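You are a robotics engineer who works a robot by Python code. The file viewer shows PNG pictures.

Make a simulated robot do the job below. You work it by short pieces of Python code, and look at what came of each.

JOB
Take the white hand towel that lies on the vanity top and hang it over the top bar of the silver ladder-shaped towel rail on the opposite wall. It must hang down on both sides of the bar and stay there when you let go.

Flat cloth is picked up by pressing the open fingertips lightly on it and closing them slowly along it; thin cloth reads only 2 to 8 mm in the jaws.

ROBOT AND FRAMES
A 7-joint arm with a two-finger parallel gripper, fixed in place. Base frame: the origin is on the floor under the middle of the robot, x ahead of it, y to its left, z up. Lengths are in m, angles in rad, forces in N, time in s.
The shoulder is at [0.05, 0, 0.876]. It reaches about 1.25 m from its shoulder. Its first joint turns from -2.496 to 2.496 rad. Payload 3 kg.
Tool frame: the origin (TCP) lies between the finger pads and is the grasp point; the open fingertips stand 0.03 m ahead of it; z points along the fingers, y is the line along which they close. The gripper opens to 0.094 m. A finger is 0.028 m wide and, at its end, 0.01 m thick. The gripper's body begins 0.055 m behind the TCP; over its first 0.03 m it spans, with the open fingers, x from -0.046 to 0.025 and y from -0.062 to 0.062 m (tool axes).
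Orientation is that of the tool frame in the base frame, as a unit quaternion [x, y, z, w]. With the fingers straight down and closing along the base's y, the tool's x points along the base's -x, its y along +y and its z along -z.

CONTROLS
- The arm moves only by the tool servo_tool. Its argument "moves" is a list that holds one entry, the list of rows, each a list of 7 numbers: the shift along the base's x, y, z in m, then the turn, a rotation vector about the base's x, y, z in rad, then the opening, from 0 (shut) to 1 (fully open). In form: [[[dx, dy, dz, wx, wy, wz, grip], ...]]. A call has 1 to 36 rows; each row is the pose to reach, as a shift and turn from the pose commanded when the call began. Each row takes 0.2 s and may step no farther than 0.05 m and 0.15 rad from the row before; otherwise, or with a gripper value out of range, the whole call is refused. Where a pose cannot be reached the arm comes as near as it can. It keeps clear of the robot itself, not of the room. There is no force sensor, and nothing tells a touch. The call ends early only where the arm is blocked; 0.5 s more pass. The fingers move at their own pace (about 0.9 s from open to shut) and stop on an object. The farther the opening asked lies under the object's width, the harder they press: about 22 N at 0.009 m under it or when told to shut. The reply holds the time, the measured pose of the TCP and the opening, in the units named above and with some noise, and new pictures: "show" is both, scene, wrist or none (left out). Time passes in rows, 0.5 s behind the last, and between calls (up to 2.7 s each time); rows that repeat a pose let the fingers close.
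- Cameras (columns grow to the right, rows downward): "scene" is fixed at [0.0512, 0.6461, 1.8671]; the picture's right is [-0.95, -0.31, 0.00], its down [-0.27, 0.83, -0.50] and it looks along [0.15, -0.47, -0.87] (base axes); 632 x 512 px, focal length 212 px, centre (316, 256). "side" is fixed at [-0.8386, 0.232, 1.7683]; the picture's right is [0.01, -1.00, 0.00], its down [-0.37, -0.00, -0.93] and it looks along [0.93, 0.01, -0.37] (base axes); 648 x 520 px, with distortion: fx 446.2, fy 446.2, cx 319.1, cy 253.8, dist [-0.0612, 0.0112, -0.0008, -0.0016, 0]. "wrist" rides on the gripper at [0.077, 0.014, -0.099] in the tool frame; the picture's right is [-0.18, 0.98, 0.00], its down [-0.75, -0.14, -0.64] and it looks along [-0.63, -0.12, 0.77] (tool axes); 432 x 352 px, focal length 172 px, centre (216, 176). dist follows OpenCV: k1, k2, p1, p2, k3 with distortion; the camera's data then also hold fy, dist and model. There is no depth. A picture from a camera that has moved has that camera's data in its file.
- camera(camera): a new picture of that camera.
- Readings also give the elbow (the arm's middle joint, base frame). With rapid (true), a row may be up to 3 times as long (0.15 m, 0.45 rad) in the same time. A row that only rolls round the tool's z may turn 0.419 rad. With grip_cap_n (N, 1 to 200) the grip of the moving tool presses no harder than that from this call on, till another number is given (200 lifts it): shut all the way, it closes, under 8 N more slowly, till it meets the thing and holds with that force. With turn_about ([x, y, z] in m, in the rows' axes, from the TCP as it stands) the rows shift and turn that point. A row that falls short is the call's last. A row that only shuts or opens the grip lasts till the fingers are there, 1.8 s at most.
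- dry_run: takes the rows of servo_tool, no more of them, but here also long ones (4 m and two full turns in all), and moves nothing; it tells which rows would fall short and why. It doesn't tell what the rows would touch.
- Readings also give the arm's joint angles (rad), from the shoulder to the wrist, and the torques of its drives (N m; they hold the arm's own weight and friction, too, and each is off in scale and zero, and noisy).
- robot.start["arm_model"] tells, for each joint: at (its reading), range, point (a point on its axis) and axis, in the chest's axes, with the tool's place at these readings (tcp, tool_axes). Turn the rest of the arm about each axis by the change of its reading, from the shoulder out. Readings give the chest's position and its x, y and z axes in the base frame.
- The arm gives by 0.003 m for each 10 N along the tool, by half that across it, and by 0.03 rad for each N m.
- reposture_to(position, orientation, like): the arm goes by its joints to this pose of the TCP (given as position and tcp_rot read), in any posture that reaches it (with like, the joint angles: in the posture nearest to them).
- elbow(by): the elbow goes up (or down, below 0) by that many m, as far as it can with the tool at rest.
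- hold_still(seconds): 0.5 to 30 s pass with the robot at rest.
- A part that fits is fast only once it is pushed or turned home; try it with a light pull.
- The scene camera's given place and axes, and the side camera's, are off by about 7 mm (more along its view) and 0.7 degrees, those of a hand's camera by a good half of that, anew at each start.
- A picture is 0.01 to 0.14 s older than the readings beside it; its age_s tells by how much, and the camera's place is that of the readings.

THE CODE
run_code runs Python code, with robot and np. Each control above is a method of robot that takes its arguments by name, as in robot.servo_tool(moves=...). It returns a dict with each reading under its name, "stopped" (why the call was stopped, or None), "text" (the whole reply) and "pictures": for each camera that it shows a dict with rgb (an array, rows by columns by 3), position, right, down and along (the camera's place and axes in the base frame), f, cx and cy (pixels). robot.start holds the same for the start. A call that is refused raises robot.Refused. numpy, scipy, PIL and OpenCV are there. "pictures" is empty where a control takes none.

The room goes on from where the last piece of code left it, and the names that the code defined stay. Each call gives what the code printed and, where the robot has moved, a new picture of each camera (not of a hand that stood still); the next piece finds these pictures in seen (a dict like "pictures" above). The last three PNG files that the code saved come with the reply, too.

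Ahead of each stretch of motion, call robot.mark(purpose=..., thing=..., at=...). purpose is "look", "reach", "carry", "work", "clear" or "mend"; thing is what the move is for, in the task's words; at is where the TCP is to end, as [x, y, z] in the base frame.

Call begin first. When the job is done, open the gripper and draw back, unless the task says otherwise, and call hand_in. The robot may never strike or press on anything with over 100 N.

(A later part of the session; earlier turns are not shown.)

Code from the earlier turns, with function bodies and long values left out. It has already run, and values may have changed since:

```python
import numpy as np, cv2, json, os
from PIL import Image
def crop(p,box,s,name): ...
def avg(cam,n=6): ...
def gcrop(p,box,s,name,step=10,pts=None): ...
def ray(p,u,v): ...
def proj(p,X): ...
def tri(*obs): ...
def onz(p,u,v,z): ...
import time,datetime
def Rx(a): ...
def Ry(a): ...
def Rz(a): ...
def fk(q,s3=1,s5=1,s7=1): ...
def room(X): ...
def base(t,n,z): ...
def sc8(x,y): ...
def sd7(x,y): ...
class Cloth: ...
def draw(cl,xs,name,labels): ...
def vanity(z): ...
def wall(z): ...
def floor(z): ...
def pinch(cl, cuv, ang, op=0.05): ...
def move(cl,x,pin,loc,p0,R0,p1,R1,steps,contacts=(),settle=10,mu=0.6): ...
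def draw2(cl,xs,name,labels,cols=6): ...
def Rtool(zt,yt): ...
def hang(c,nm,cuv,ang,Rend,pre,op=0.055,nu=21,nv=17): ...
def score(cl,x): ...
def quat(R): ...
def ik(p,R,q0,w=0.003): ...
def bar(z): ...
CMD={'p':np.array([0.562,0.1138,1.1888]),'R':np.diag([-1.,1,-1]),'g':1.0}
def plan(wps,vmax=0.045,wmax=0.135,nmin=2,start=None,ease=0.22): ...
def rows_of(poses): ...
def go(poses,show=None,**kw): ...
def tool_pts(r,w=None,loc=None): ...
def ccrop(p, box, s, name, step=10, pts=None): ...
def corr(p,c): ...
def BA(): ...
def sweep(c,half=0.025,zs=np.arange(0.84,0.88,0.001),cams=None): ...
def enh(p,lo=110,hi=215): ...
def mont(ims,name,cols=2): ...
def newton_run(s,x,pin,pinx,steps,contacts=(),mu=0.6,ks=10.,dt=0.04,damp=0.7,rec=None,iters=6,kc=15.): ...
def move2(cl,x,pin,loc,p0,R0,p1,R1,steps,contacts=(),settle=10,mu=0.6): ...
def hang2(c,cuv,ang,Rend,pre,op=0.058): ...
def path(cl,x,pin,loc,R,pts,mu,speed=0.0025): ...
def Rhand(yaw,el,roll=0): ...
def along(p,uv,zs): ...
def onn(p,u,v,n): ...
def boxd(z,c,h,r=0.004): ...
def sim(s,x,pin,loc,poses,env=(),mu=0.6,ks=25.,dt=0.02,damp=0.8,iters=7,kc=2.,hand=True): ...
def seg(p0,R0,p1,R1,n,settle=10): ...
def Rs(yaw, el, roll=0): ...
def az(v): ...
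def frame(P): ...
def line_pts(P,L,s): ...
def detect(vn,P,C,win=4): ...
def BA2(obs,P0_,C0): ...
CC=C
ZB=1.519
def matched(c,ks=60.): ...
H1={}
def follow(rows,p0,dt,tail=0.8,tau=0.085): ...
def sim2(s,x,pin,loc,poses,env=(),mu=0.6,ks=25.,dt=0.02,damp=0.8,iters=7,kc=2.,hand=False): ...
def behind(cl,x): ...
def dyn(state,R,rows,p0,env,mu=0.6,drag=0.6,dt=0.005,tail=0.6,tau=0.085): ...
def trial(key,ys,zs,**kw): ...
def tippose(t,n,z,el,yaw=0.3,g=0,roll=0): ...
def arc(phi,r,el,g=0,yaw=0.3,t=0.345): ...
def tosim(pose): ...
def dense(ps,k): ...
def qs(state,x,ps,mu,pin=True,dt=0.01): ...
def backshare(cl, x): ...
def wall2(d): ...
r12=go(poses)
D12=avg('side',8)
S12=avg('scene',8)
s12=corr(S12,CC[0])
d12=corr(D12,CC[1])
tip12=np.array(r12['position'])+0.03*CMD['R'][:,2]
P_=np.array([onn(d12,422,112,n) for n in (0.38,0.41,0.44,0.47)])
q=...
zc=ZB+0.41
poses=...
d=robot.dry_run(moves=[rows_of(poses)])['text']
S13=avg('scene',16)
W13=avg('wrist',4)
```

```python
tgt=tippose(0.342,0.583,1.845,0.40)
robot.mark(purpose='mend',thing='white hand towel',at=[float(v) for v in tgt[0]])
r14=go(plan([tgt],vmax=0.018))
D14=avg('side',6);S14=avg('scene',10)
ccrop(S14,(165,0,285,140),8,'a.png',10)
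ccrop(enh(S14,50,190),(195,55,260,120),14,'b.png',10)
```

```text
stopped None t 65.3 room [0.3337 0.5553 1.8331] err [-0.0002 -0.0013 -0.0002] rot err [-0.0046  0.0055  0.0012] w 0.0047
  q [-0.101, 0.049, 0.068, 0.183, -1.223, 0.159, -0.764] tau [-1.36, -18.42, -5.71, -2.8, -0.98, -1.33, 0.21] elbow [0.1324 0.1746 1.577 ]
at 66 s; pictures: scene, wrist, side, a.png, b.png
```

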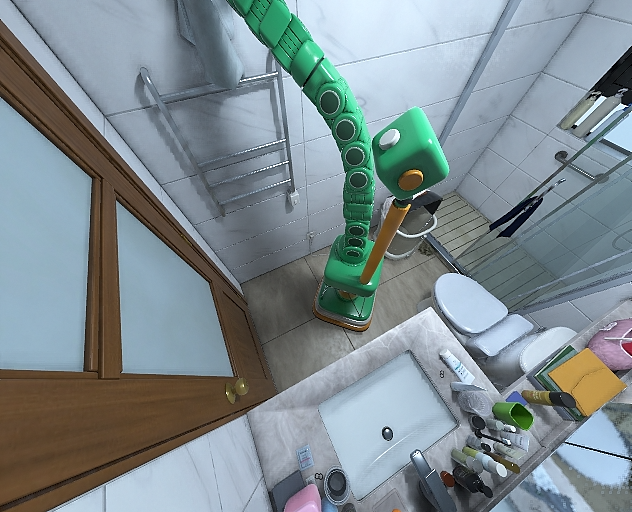

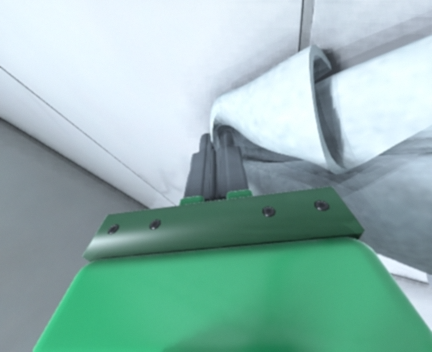

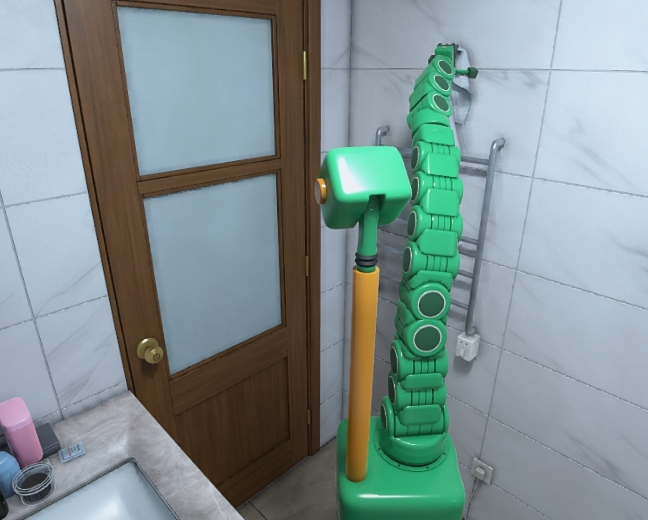

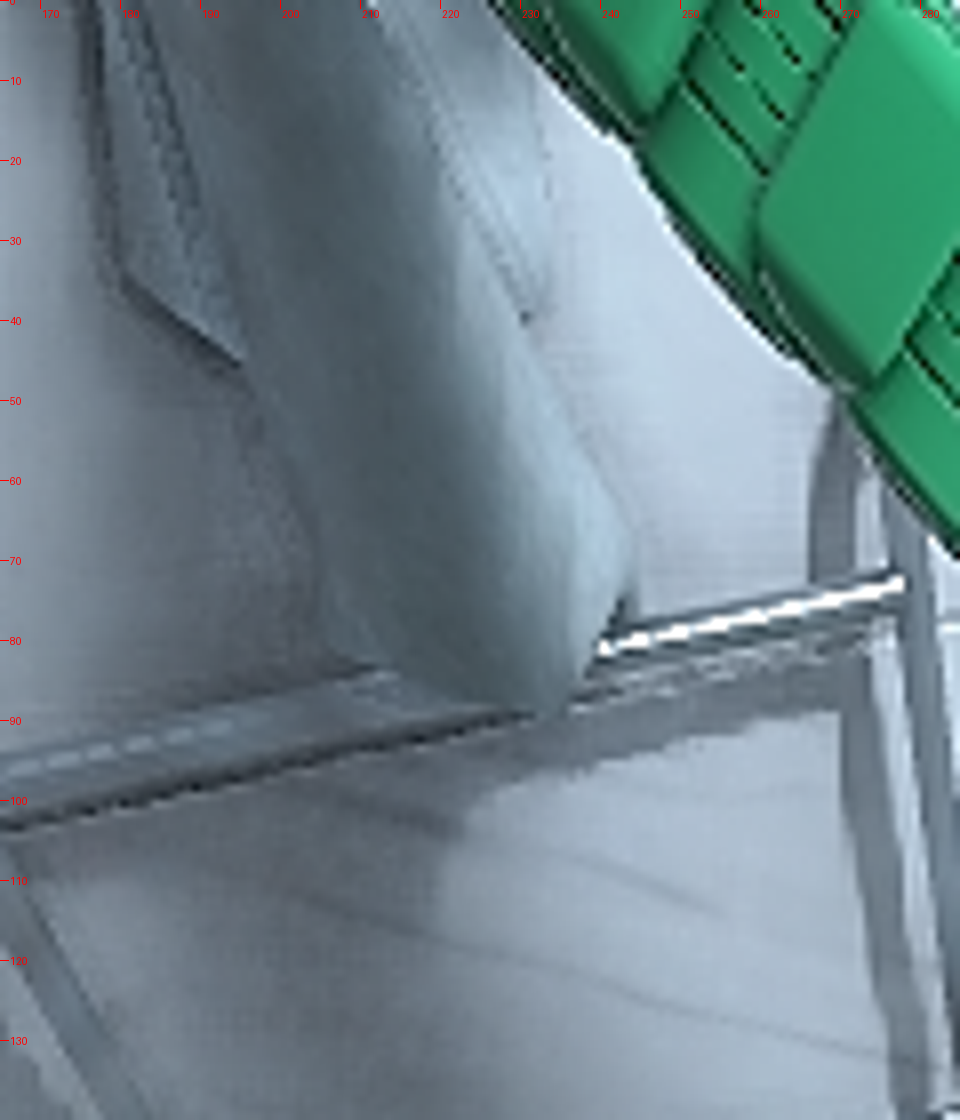

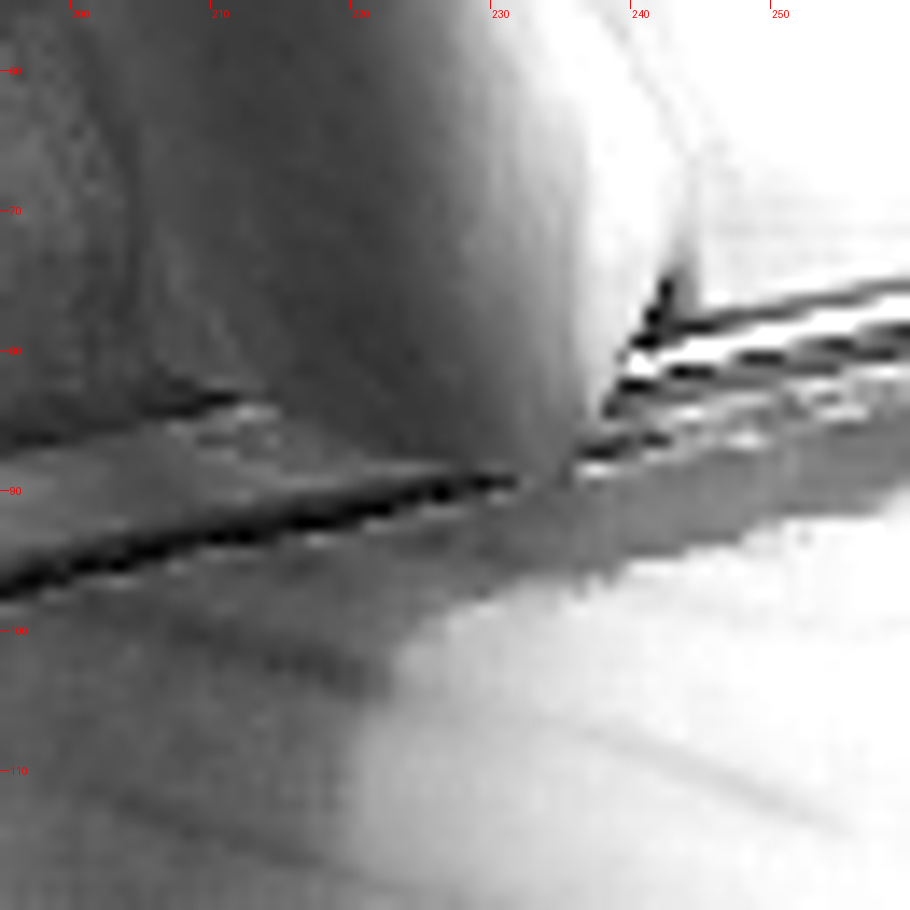

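```python
tgt=tippose(0.342,0.584,1.871,0.46)
robot.mark(purpose='mend',thing='white hand towel',at=[float(v) for v in tgt[0]])
r15=go(plan([tgt],vmax=0.012))
D15=avg('side',6);S15=avg('scene',10)
ccrop(S15,(165,0,285,140),8,'a.png',10)
ccrop(enh(S15,50,190),(195,55,260,120),14,'b.png',10)
```

```text
stopped None t 67.3 room [0.334  0.5563 1.8573] err [-0.     -0.002  -0.0004] rot err [0.0004 0.0041 0.    ] w 0.0047
  q [-0.113, 0.066, 0.073, 0.152, -1.21, 0.152, -0.806] tau [-0.96, -16.63, -4.52, -5.34, -0.91, -0.46, 0.1] elbow [0.1457 0.1898 1.5759]
at 68 s; pictures: scene, wrist, side, a.png, b.png
```

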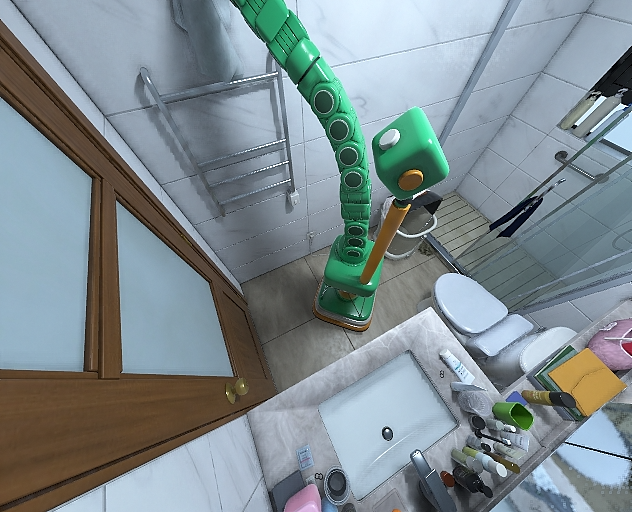

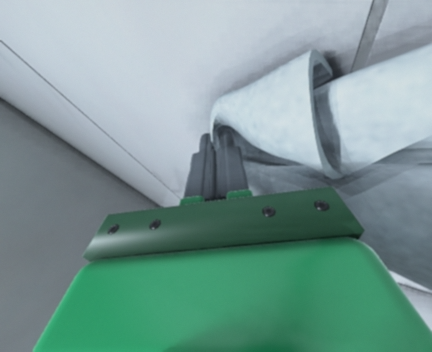

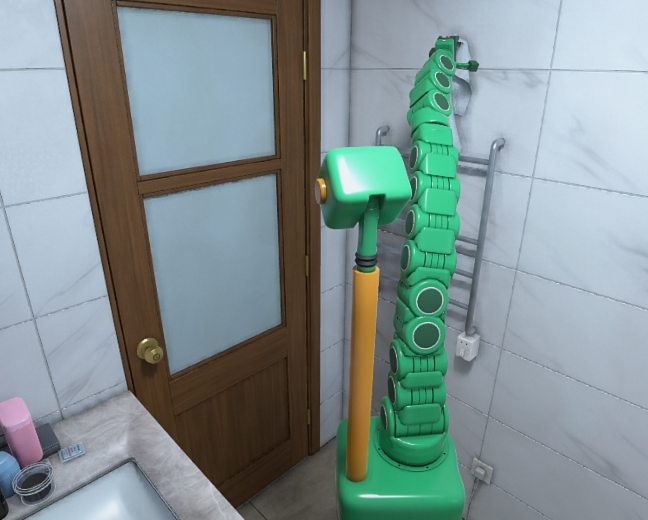

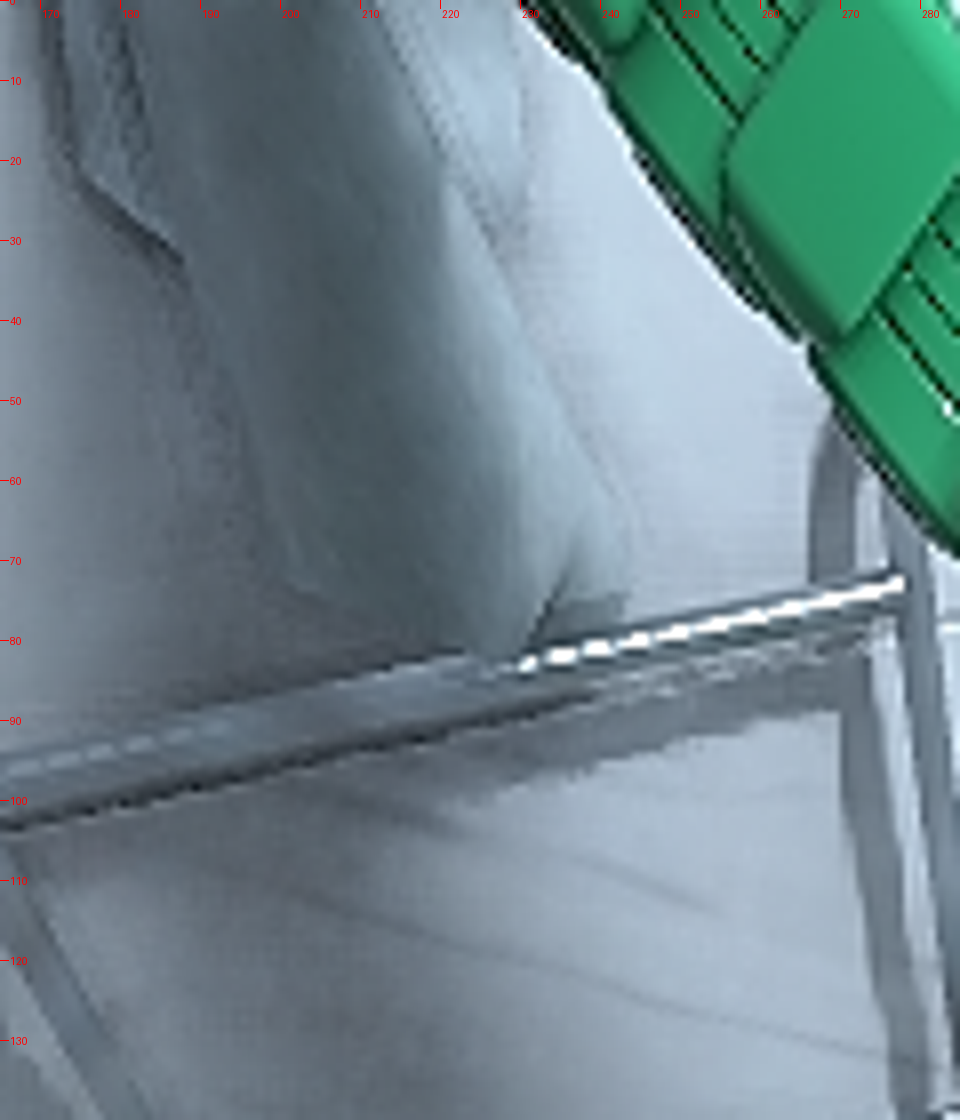

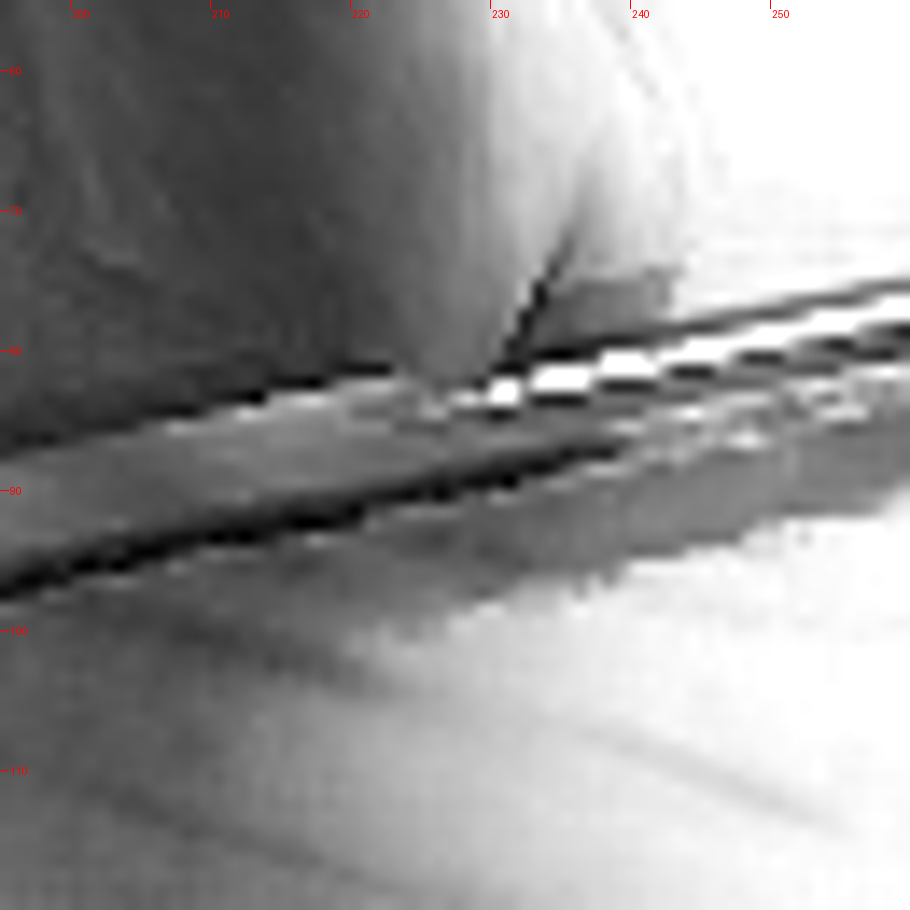

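```python
tgt=tippose(0.365,0.585,1.881,0.50)
poses=plan([tgt],vmax=0.012);d=robot.dry_run(moves=[rows_of(poses)])['text'];print(d)
robot.mark(purpose='mend',thing='white hand towel',at=[float(v) for v in tgt[0]])
r16=go(poses)
S16=avg('scene',10)
ccrop(S16,(165,0,285,140),8,'a.png',10)
ccrop(enh(S16,50,190),(190,55,255,120),14,'b.png',10)
```

```text
every row is in reach
stopped None t 68.6 room [0.3577 0.5591 1.8661] err [ 0.0005 -0.0008 -0.0005] rot err [0.0011 0.0068 0.0007] w 0.0047
  q [-0.12, 0.093, 0.063, 0.126, -1.199, 0.152, -0.817] tau [-0.63, -15.08, -2.95, -3.18, -0.74, -0.36, 0.08] elbow [0.171  0.2033 1.5653]
at 70 s; pictures: scene, wrist, side, a.png, b.png
```

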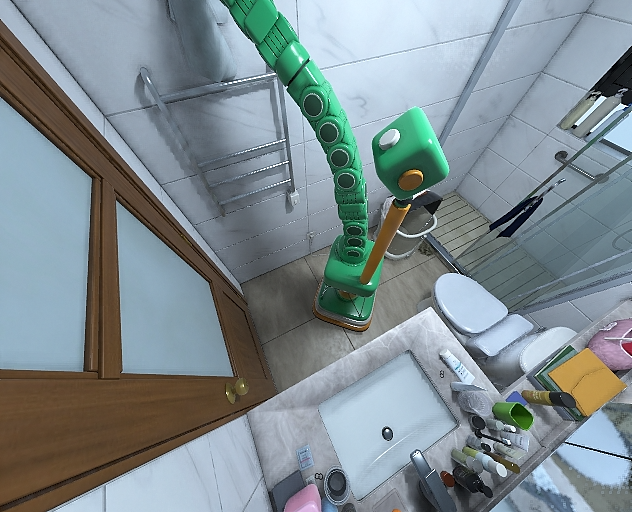

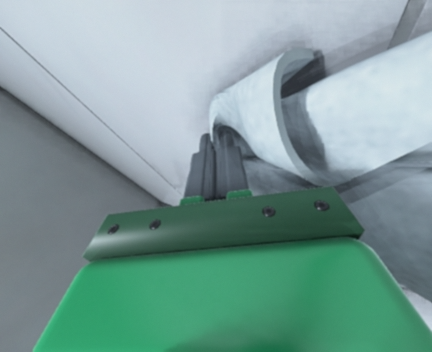

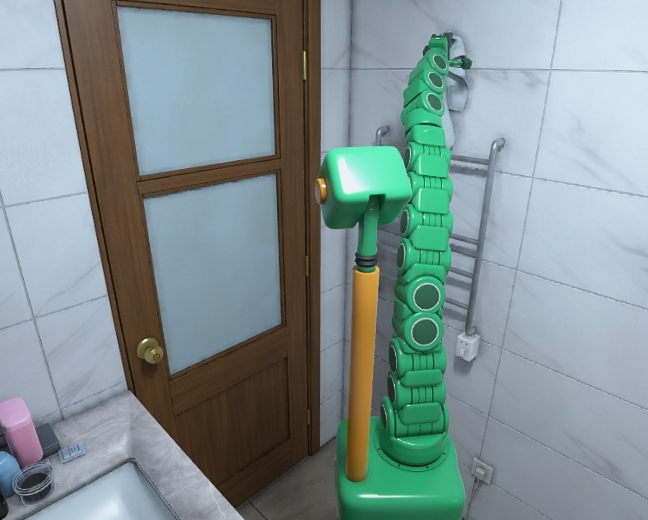

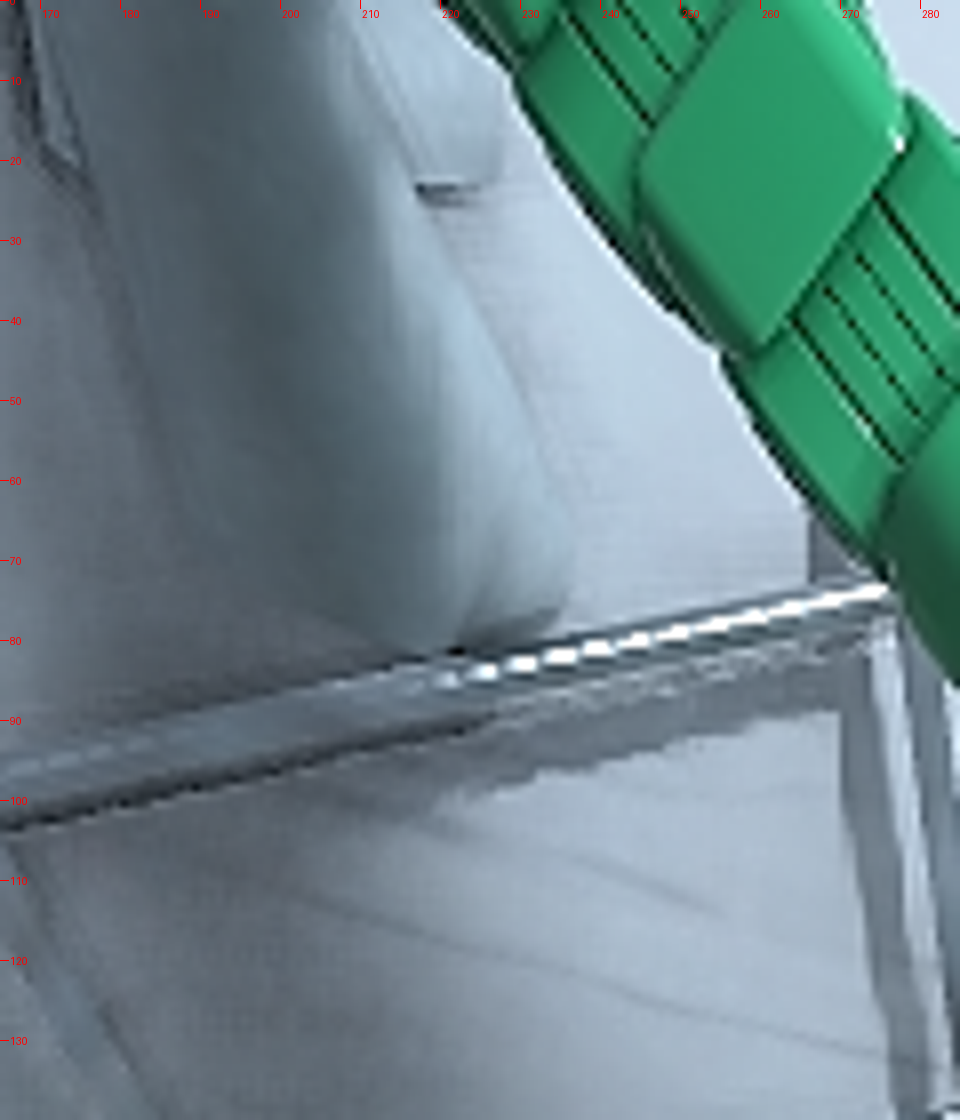

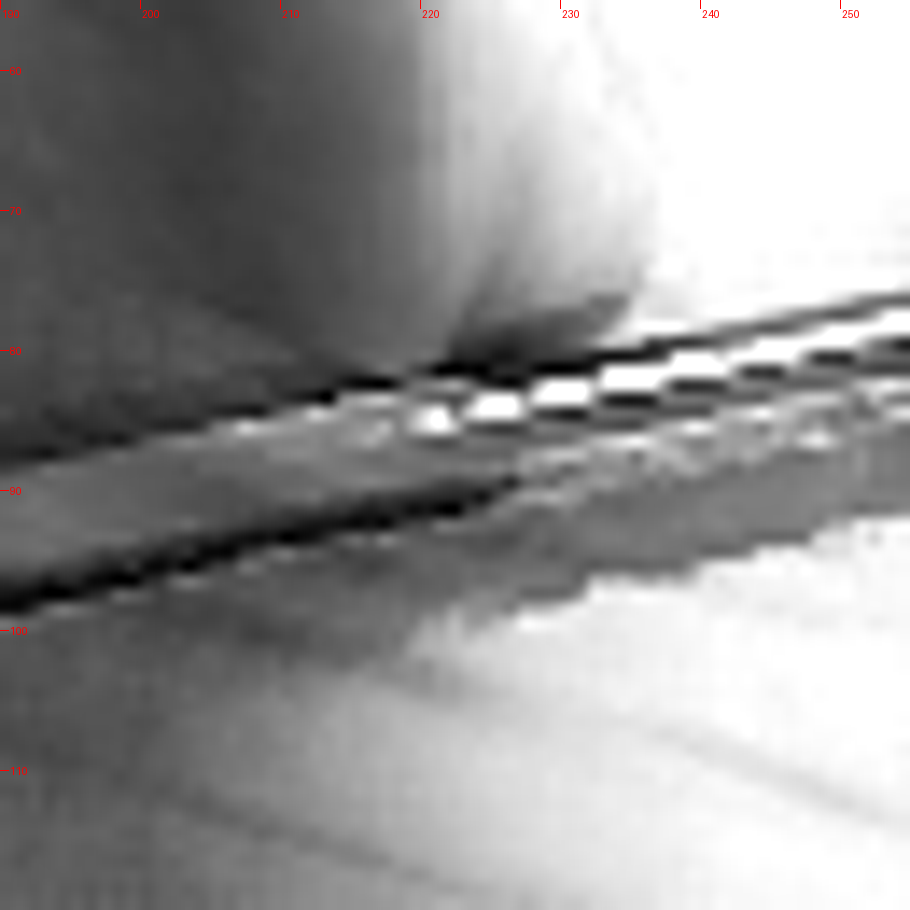

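```python
tgt=tippose(0.382,0.586,1.84,0.42)
poses=plan([tgt],vmax=0.009);d=robot.dry_run(moves=[rows_of(poses)])['text'];print(len(poses),d)
robot.mark(purpose='carry',thing='white hand towel',at=[float(v) for v in tgt[0]])
r17=go(poses)
S17=avg('scene',10)
ccrop(S17,(155,0,275,140),8,'a.png',10)
ccrop(enh(S17,50,190),(185,55,250,120),14,'b.png',10)
```

```text
7 every row is in reach
stopped None t 71.9 room [0.3738 0.5592 1.8264] err [-0.0001 -0.0007 -0.0014] rot err [-0.0006 -0.0013 -0.0033] w 0.0047
  q [-0.051, 0.072, 0.028, 0.175, -1.246, 0.157, -0.644] tau [-1.41, -19.23, -3.57, -3.92, -0.87, -0.72, 0.19] elbow [0.1673 0.1837 1.5706]
at 72 s; pictures: scene, wrist, side, a.png, b.png
```

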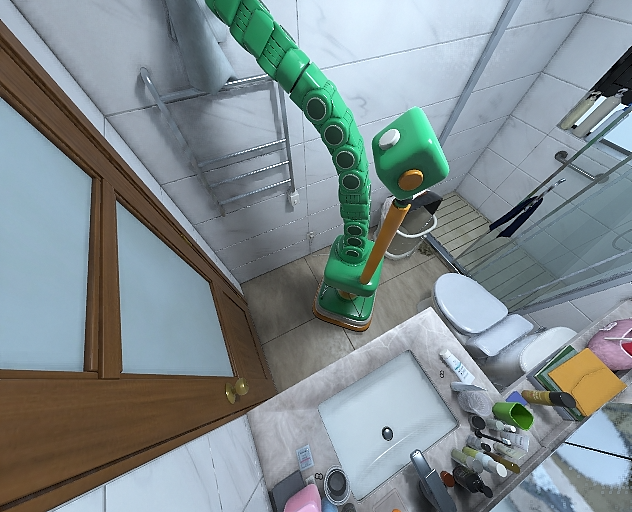

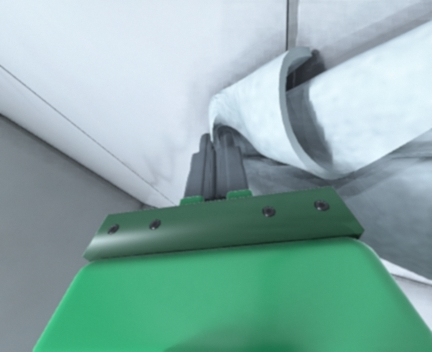

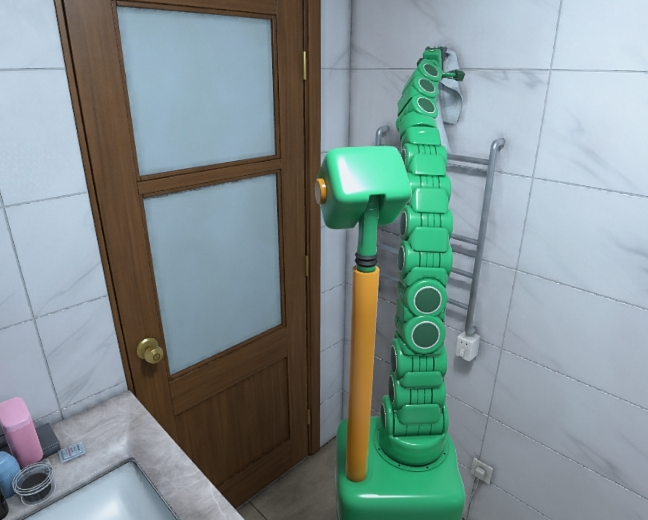

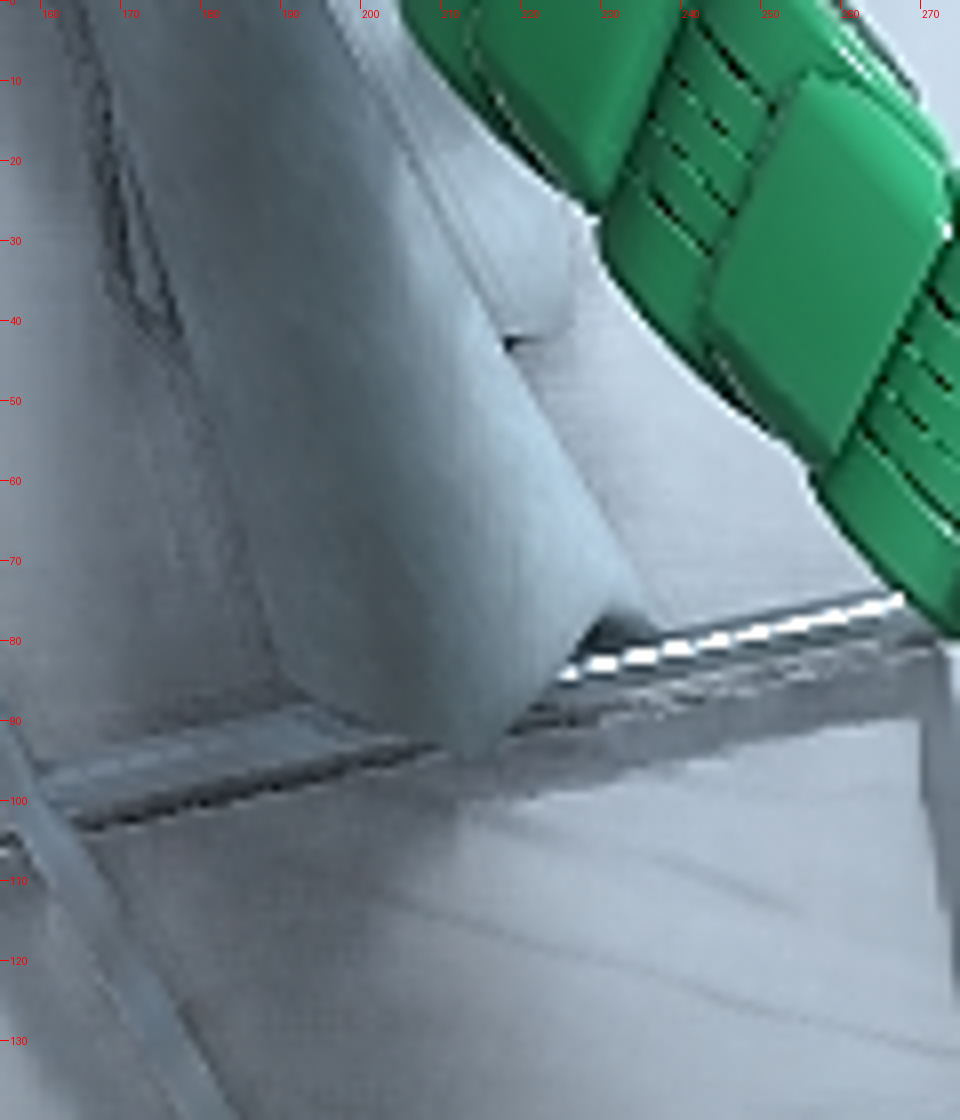

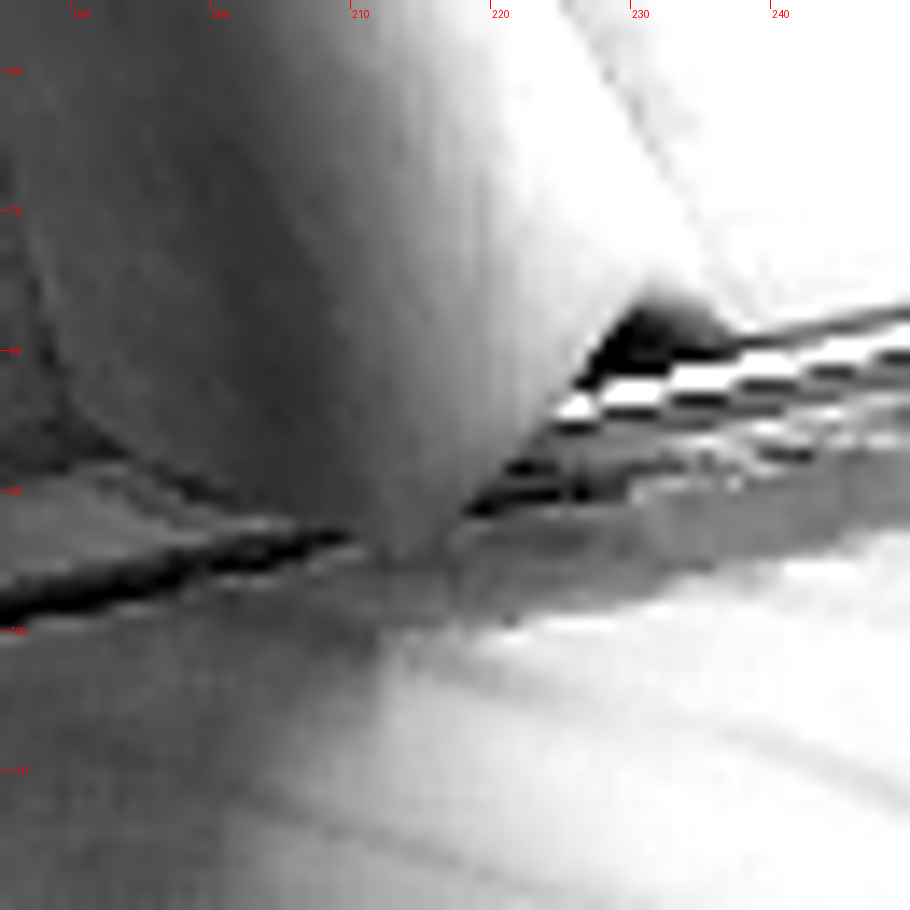

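```python
t0=time.time()
def atwall(c,yw,zh=0.41,el=0.5):
    cl,x,pin,loc=H1[c];x=x@Rz(yw).T;loc2=loc@(Rz(yw)@Rs(0.3,0.62)).T@Rs(0.3,0.62)
    st=(cl,x,pin,loc2);pA=np.array([0,-0.11,zh]);pB=np.array([0,-0.017,zh])
    x=sim(cl,x+pA,pin,loc2,seg(pA,Rs(0.3,0.62),pB,Rs(0.3,el),50,40),env=[wall],mu=0.5,ks=100.)
    return st,x,pB
AW={};xs=[];lab=[]
for key in [(0.02,0.0),(0.02,0.5),(0.025,0.0),(0.025,-0.5)]:
    AW[key]=st,x,pB=atwall(*key);cl=st[0];out=[];R0=Rs(0.3,0.5);xs.append(x-[0,0,0.05]);lab.append(str(key))
    low=lambda x:(round(x[cl.idx[-1],1].min(),3),round(x[cl.idx[-1,-1],1],3))
    out.append(low(x))
    for el in (0.8,1.0):
        x=sim(cl,x,st[2],st[3],seg(pB,R0,pB,Rs(0.15,el),20,30),env=[wall],mu=0.5,ks=100.);R0=Rs(0.15,el);out.append(low(x))
    print(key,'front of edge, tip at el .5 .8 1.0',out)
draw2(cl,xs,'a.png',lab,4);print(time.time()-t0)
```

```text
(0.02, 0.0) front of edge, tip at el .5 .8 1.0 [(np.float64(-0.07), np.float64(-0.049)), (np.float64(-0.066), np.float64(-0.01)), (np.float64(-0.064), np.float64(-0.014))]
(0.02, 0.5) front of edge, tip at el .5 .8 1.0 [(np.float64(-0.087), np.float64(-0.056)), (np.float64(-0.075), np.float64(-0.056)), (np.float64(-0.066), np.float64(-0.046))]
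(0.025, 0.0) front of edge, tip at el .5 .8 1.0 [(np.float64(-0.098), np.float64(-0.036)), (np.float64(-0.08), np.float64(-0.037)), (np.float64(-0.077), np.float64(-0.037))]
(0.025, -0.5) front of edge, tip at el .5 .8 1.0 [(np.float64(-0.065), np.float64(-0.028)), (np.float64(-0.075), np.float64(-0.028)), (np.float64(-0.079), np.float64(-0.029))]
16.592459678649902
at 72 s; pictures: a.png
```

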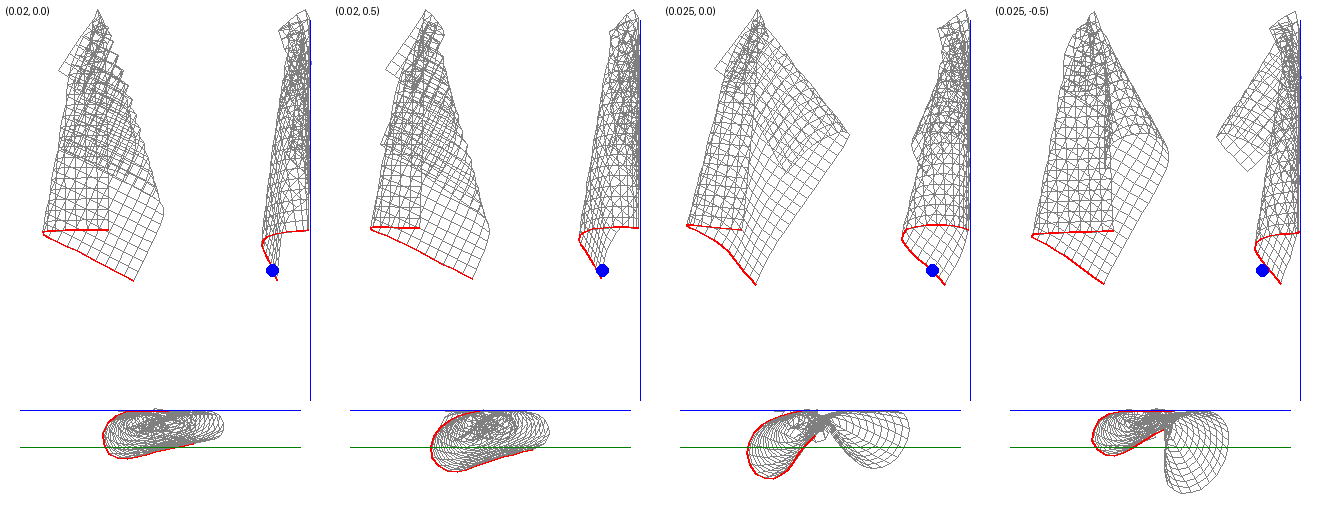

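```python
t0=time.time()
HK={}
for key in [(0.02,0.0),(0.02,0.5),(0.025,-0.5)]:
    st,x,pB=AW[key];cl=st[0];R0=Rs(0.3,0.5);ti=cl.idx[-1,-1]
    tgt=x[ti].copy();tgt[1]=-0.03;pC=pB+[0,0,-0.045]
    ps=seg(pB,R0,pB,R0,1,20);loc2=np.r_[st[3],[(tgt-pB)@R0]]
    for u in np.linspace(0.1,1,10):
        l2=np.r_[st[3],[(x[ti]*(1-u)+tgt*u-pB)@R0]];x,_=sim2(cl,x,np.r_[st[2],ti],l2,[(pB,R0)]*3,env=[wall],mu=0.5,ks=100.,dt=0.015,damp=0.8,iters=3,kc=10.)
    x,_=sim2(cl,x,np.r_[st[2],ti],loc2,seg(pB,R0,pC,R0,30,3),env=[wall,bar],mu=0.5,ks=100.,dt=0.01,damp=0.9,iters=3,kc=40.)
    x,_=qs(st,x,[(pC,R0)]*50,0.5);HK[key]=(st,x,pC);print(key,'tip',x[ti],'edge front',x[cl.idx[-1],1].min())
def way(st,x,pts,mu,v=0.001):
    R0=Rs(0.3,0.5);out=[]
    for a,b in zip(pts[:-1],pts[1:]):
        x,_=qs(st,x,seg(a,R0,b,R0,int(np.linalg.norm(np.subtract(b,a))/v)+2,15),mu);out.append(x)
    return out
xs=[];lab=[]
for key,(st,x,pC) in HK.items():
    for mu in (0.25,0.7):
        o=way(st,x,[pC,[0,-0.017,0.19],[0,-0.017,0.295]],mu,0.0015);print(key,mu,'deep, lift',[behind(st[0],k) for k in o]);xs+=o;lab+=[f'{key} {mu}']*2
draw2(st[0],xs,'a.png',lab,6);Image.open('a.png').resize((1584,832),Image.LANCZOS).save('a.png');print(time.time()-t0)
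```

```text
(0.02, 0.0) tip [ 0.0455 -0.0346 -0.0091] edge front -0.06432558671388304
(0.02, 0.5) tip [ 0.055  -0.0334 -0.0055] edge front -0.08201631583616663
(0.025, -0.5) tip [ 0.0142 -0.0278 -0.0152] edge front -0.06433677153687999
(0.02, 0.0) 0.25 deep, lift [(1.0, 0.38), (1.0, 0.07)]
(0.02, 0.0) 0.7 deep, lift [(0.69, 0.23), (1.0, 0.08)]
(0.02, 0.5) 0.25 deep, lift [(0.42, 0.14), (0.0, 0.05)]
(0.02, 0.5) 0.7 deep, lift [(0.43, 0.29), (0.0, 0.06)]
(0.025, -0.5) 0.25 deep, lift [(0.8, 0.36), (1.0, 0.08)]
(0.025, -0.5) 0.7 deep, lift [(0.93, 0.16), (1.0, 0.03)]
25.151301383972168
at 72 s; pictures: a.png
```

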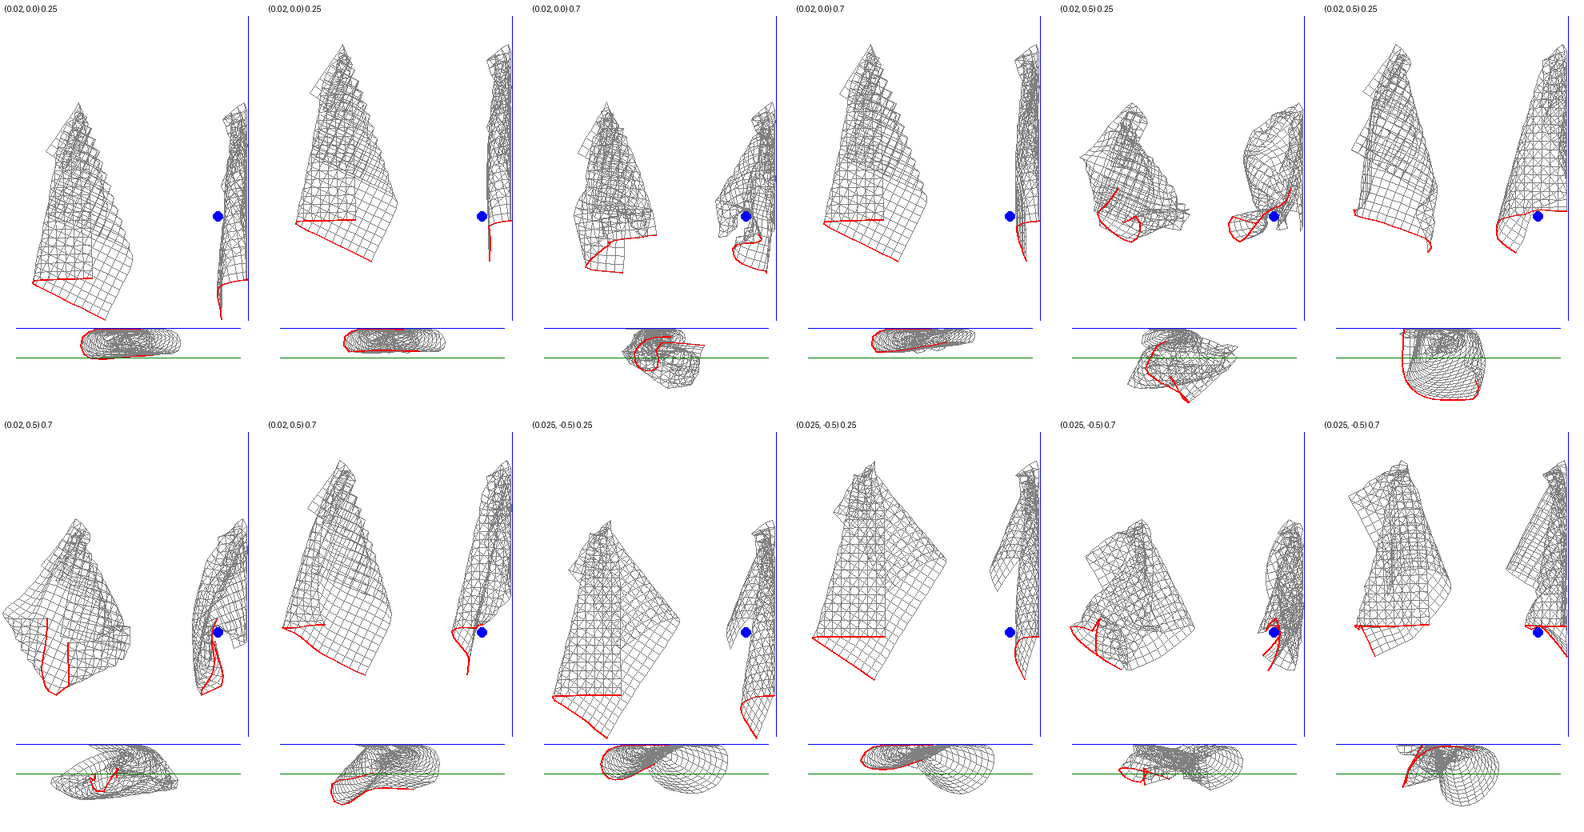

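```python
tgt=tippose(0.382,0.586,1.71,0.14)
poses=plan([tgt],vmax=0.02);d=robot.dry_run(moves=[rows_of(poses)])['text'];print(len(poses),d)
robot.mark(purpose='mend',thing='white hand towel',at=[float(v) for v in tgt[0]])
r18=go(poses)
S18=avg('scene',10);D18=avg('side',6)
ccrop(S18,(155,10,275,150),8,'a.png',10)
ccrop(D18,(400,80,500,220),7,'b.png',10)
```

```text
8 every row is in reach
stopped None t 74.2 room [0.3731 0.559  1.705 ] err [-0.0001  0.0014 -0.0008] rot err [-0.0037 -0.0033  0.0003] w 0.0047
  q [-0.098, 0.014, 0.04, 0.276, -1.25, 0.195, -0.571] tau [-1.23, -16.41, -4.05, -3.95, -1.37, -0.4, 0.23] elbow [0.1297 0.1508 1.5685]
at 75 s; pictures: scene, wrist, side, a.png, b.png
```

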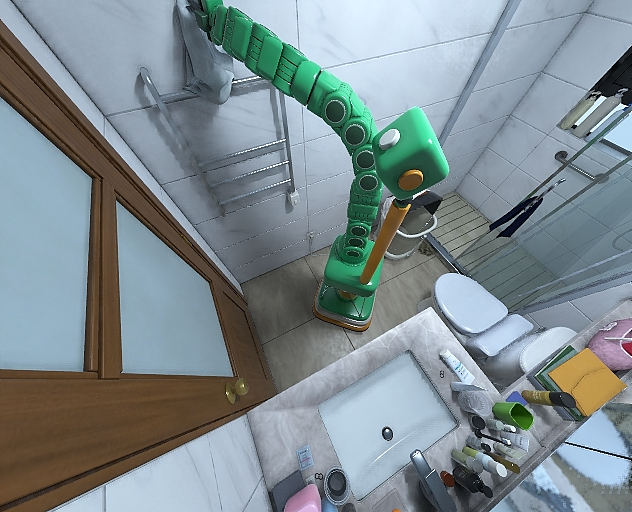

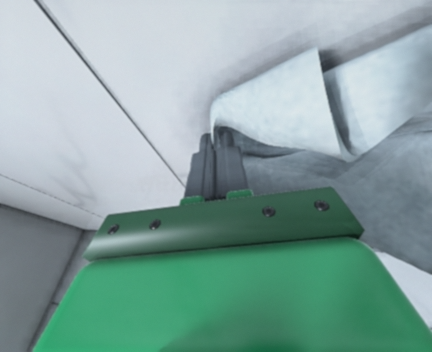

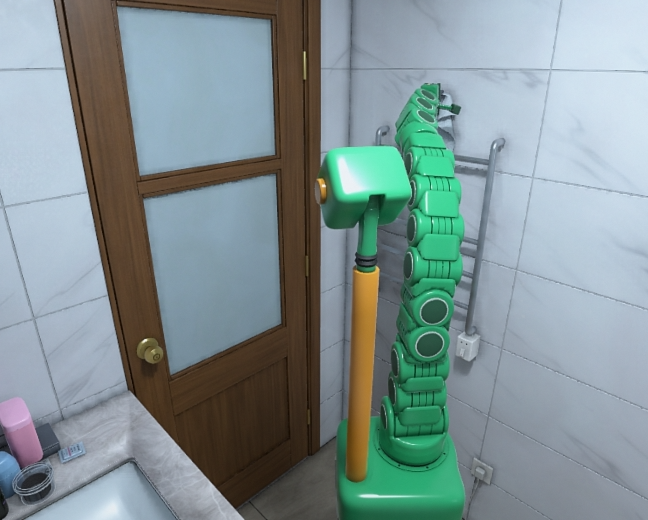

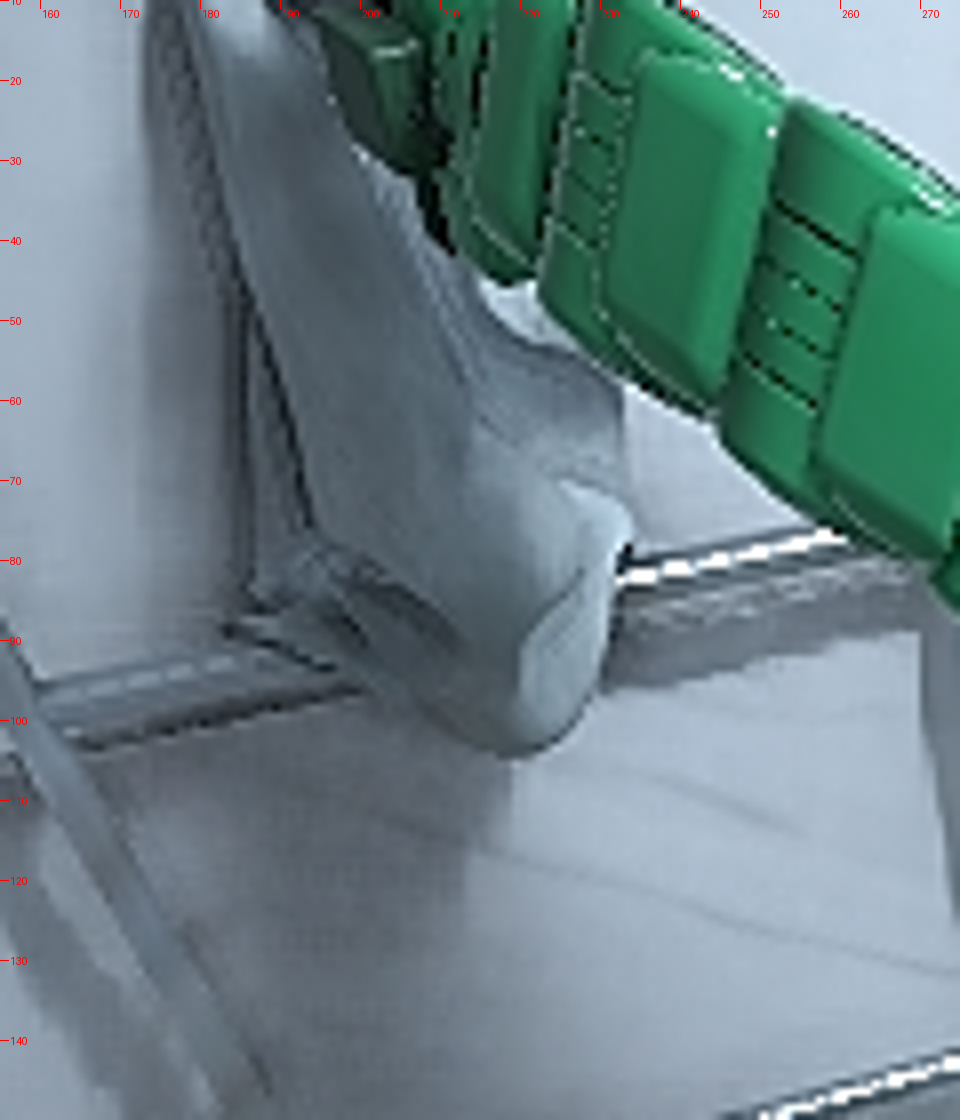

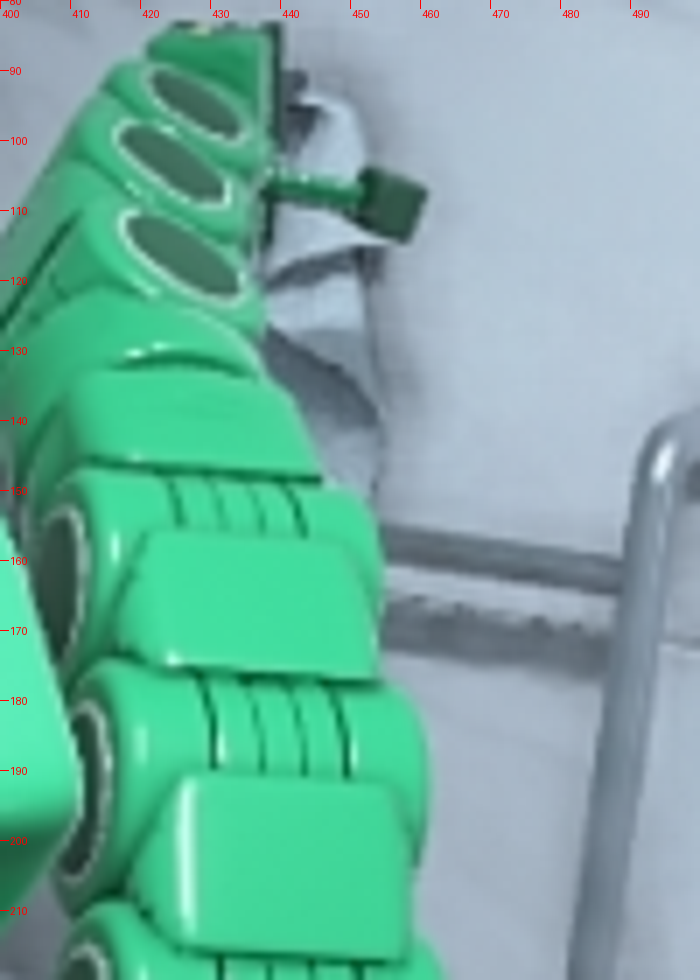

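```python
tgt=tippose(0.382,0.586,1.812,0.34)
poses=plan([tgt],vmax=0.022)
robot.mark(purpose='mend',thing='white hand towel',at=[float(v) for v in tgt[0]])
r19=go(poses)
S19=avg('scene',10)
ccrop(S19,(155,0,275,140),8,'a.png',10)
ccrop(enh(S19,50,190),(180,55,245,120),14,'b.png',10)
```

```text
stopped None t 76.2 room [0.3742 0.5581 1.8019] err [ 0.0005 -0.0009 -0.0001] rot err [0.003  0.0074 0.0021] w 0.0047
  q [-0.113, 0.058, 0.045, 0.19, -1.227, 0.18, -0.702] tau [-0.98, -18.7, -3.57, -5.37, -1.2, -0.95, 0.1] elbow [0.1595 0.1741 1.57  ]
at 77 s; pictures: scene, wrist, side, a.png, b.png
```

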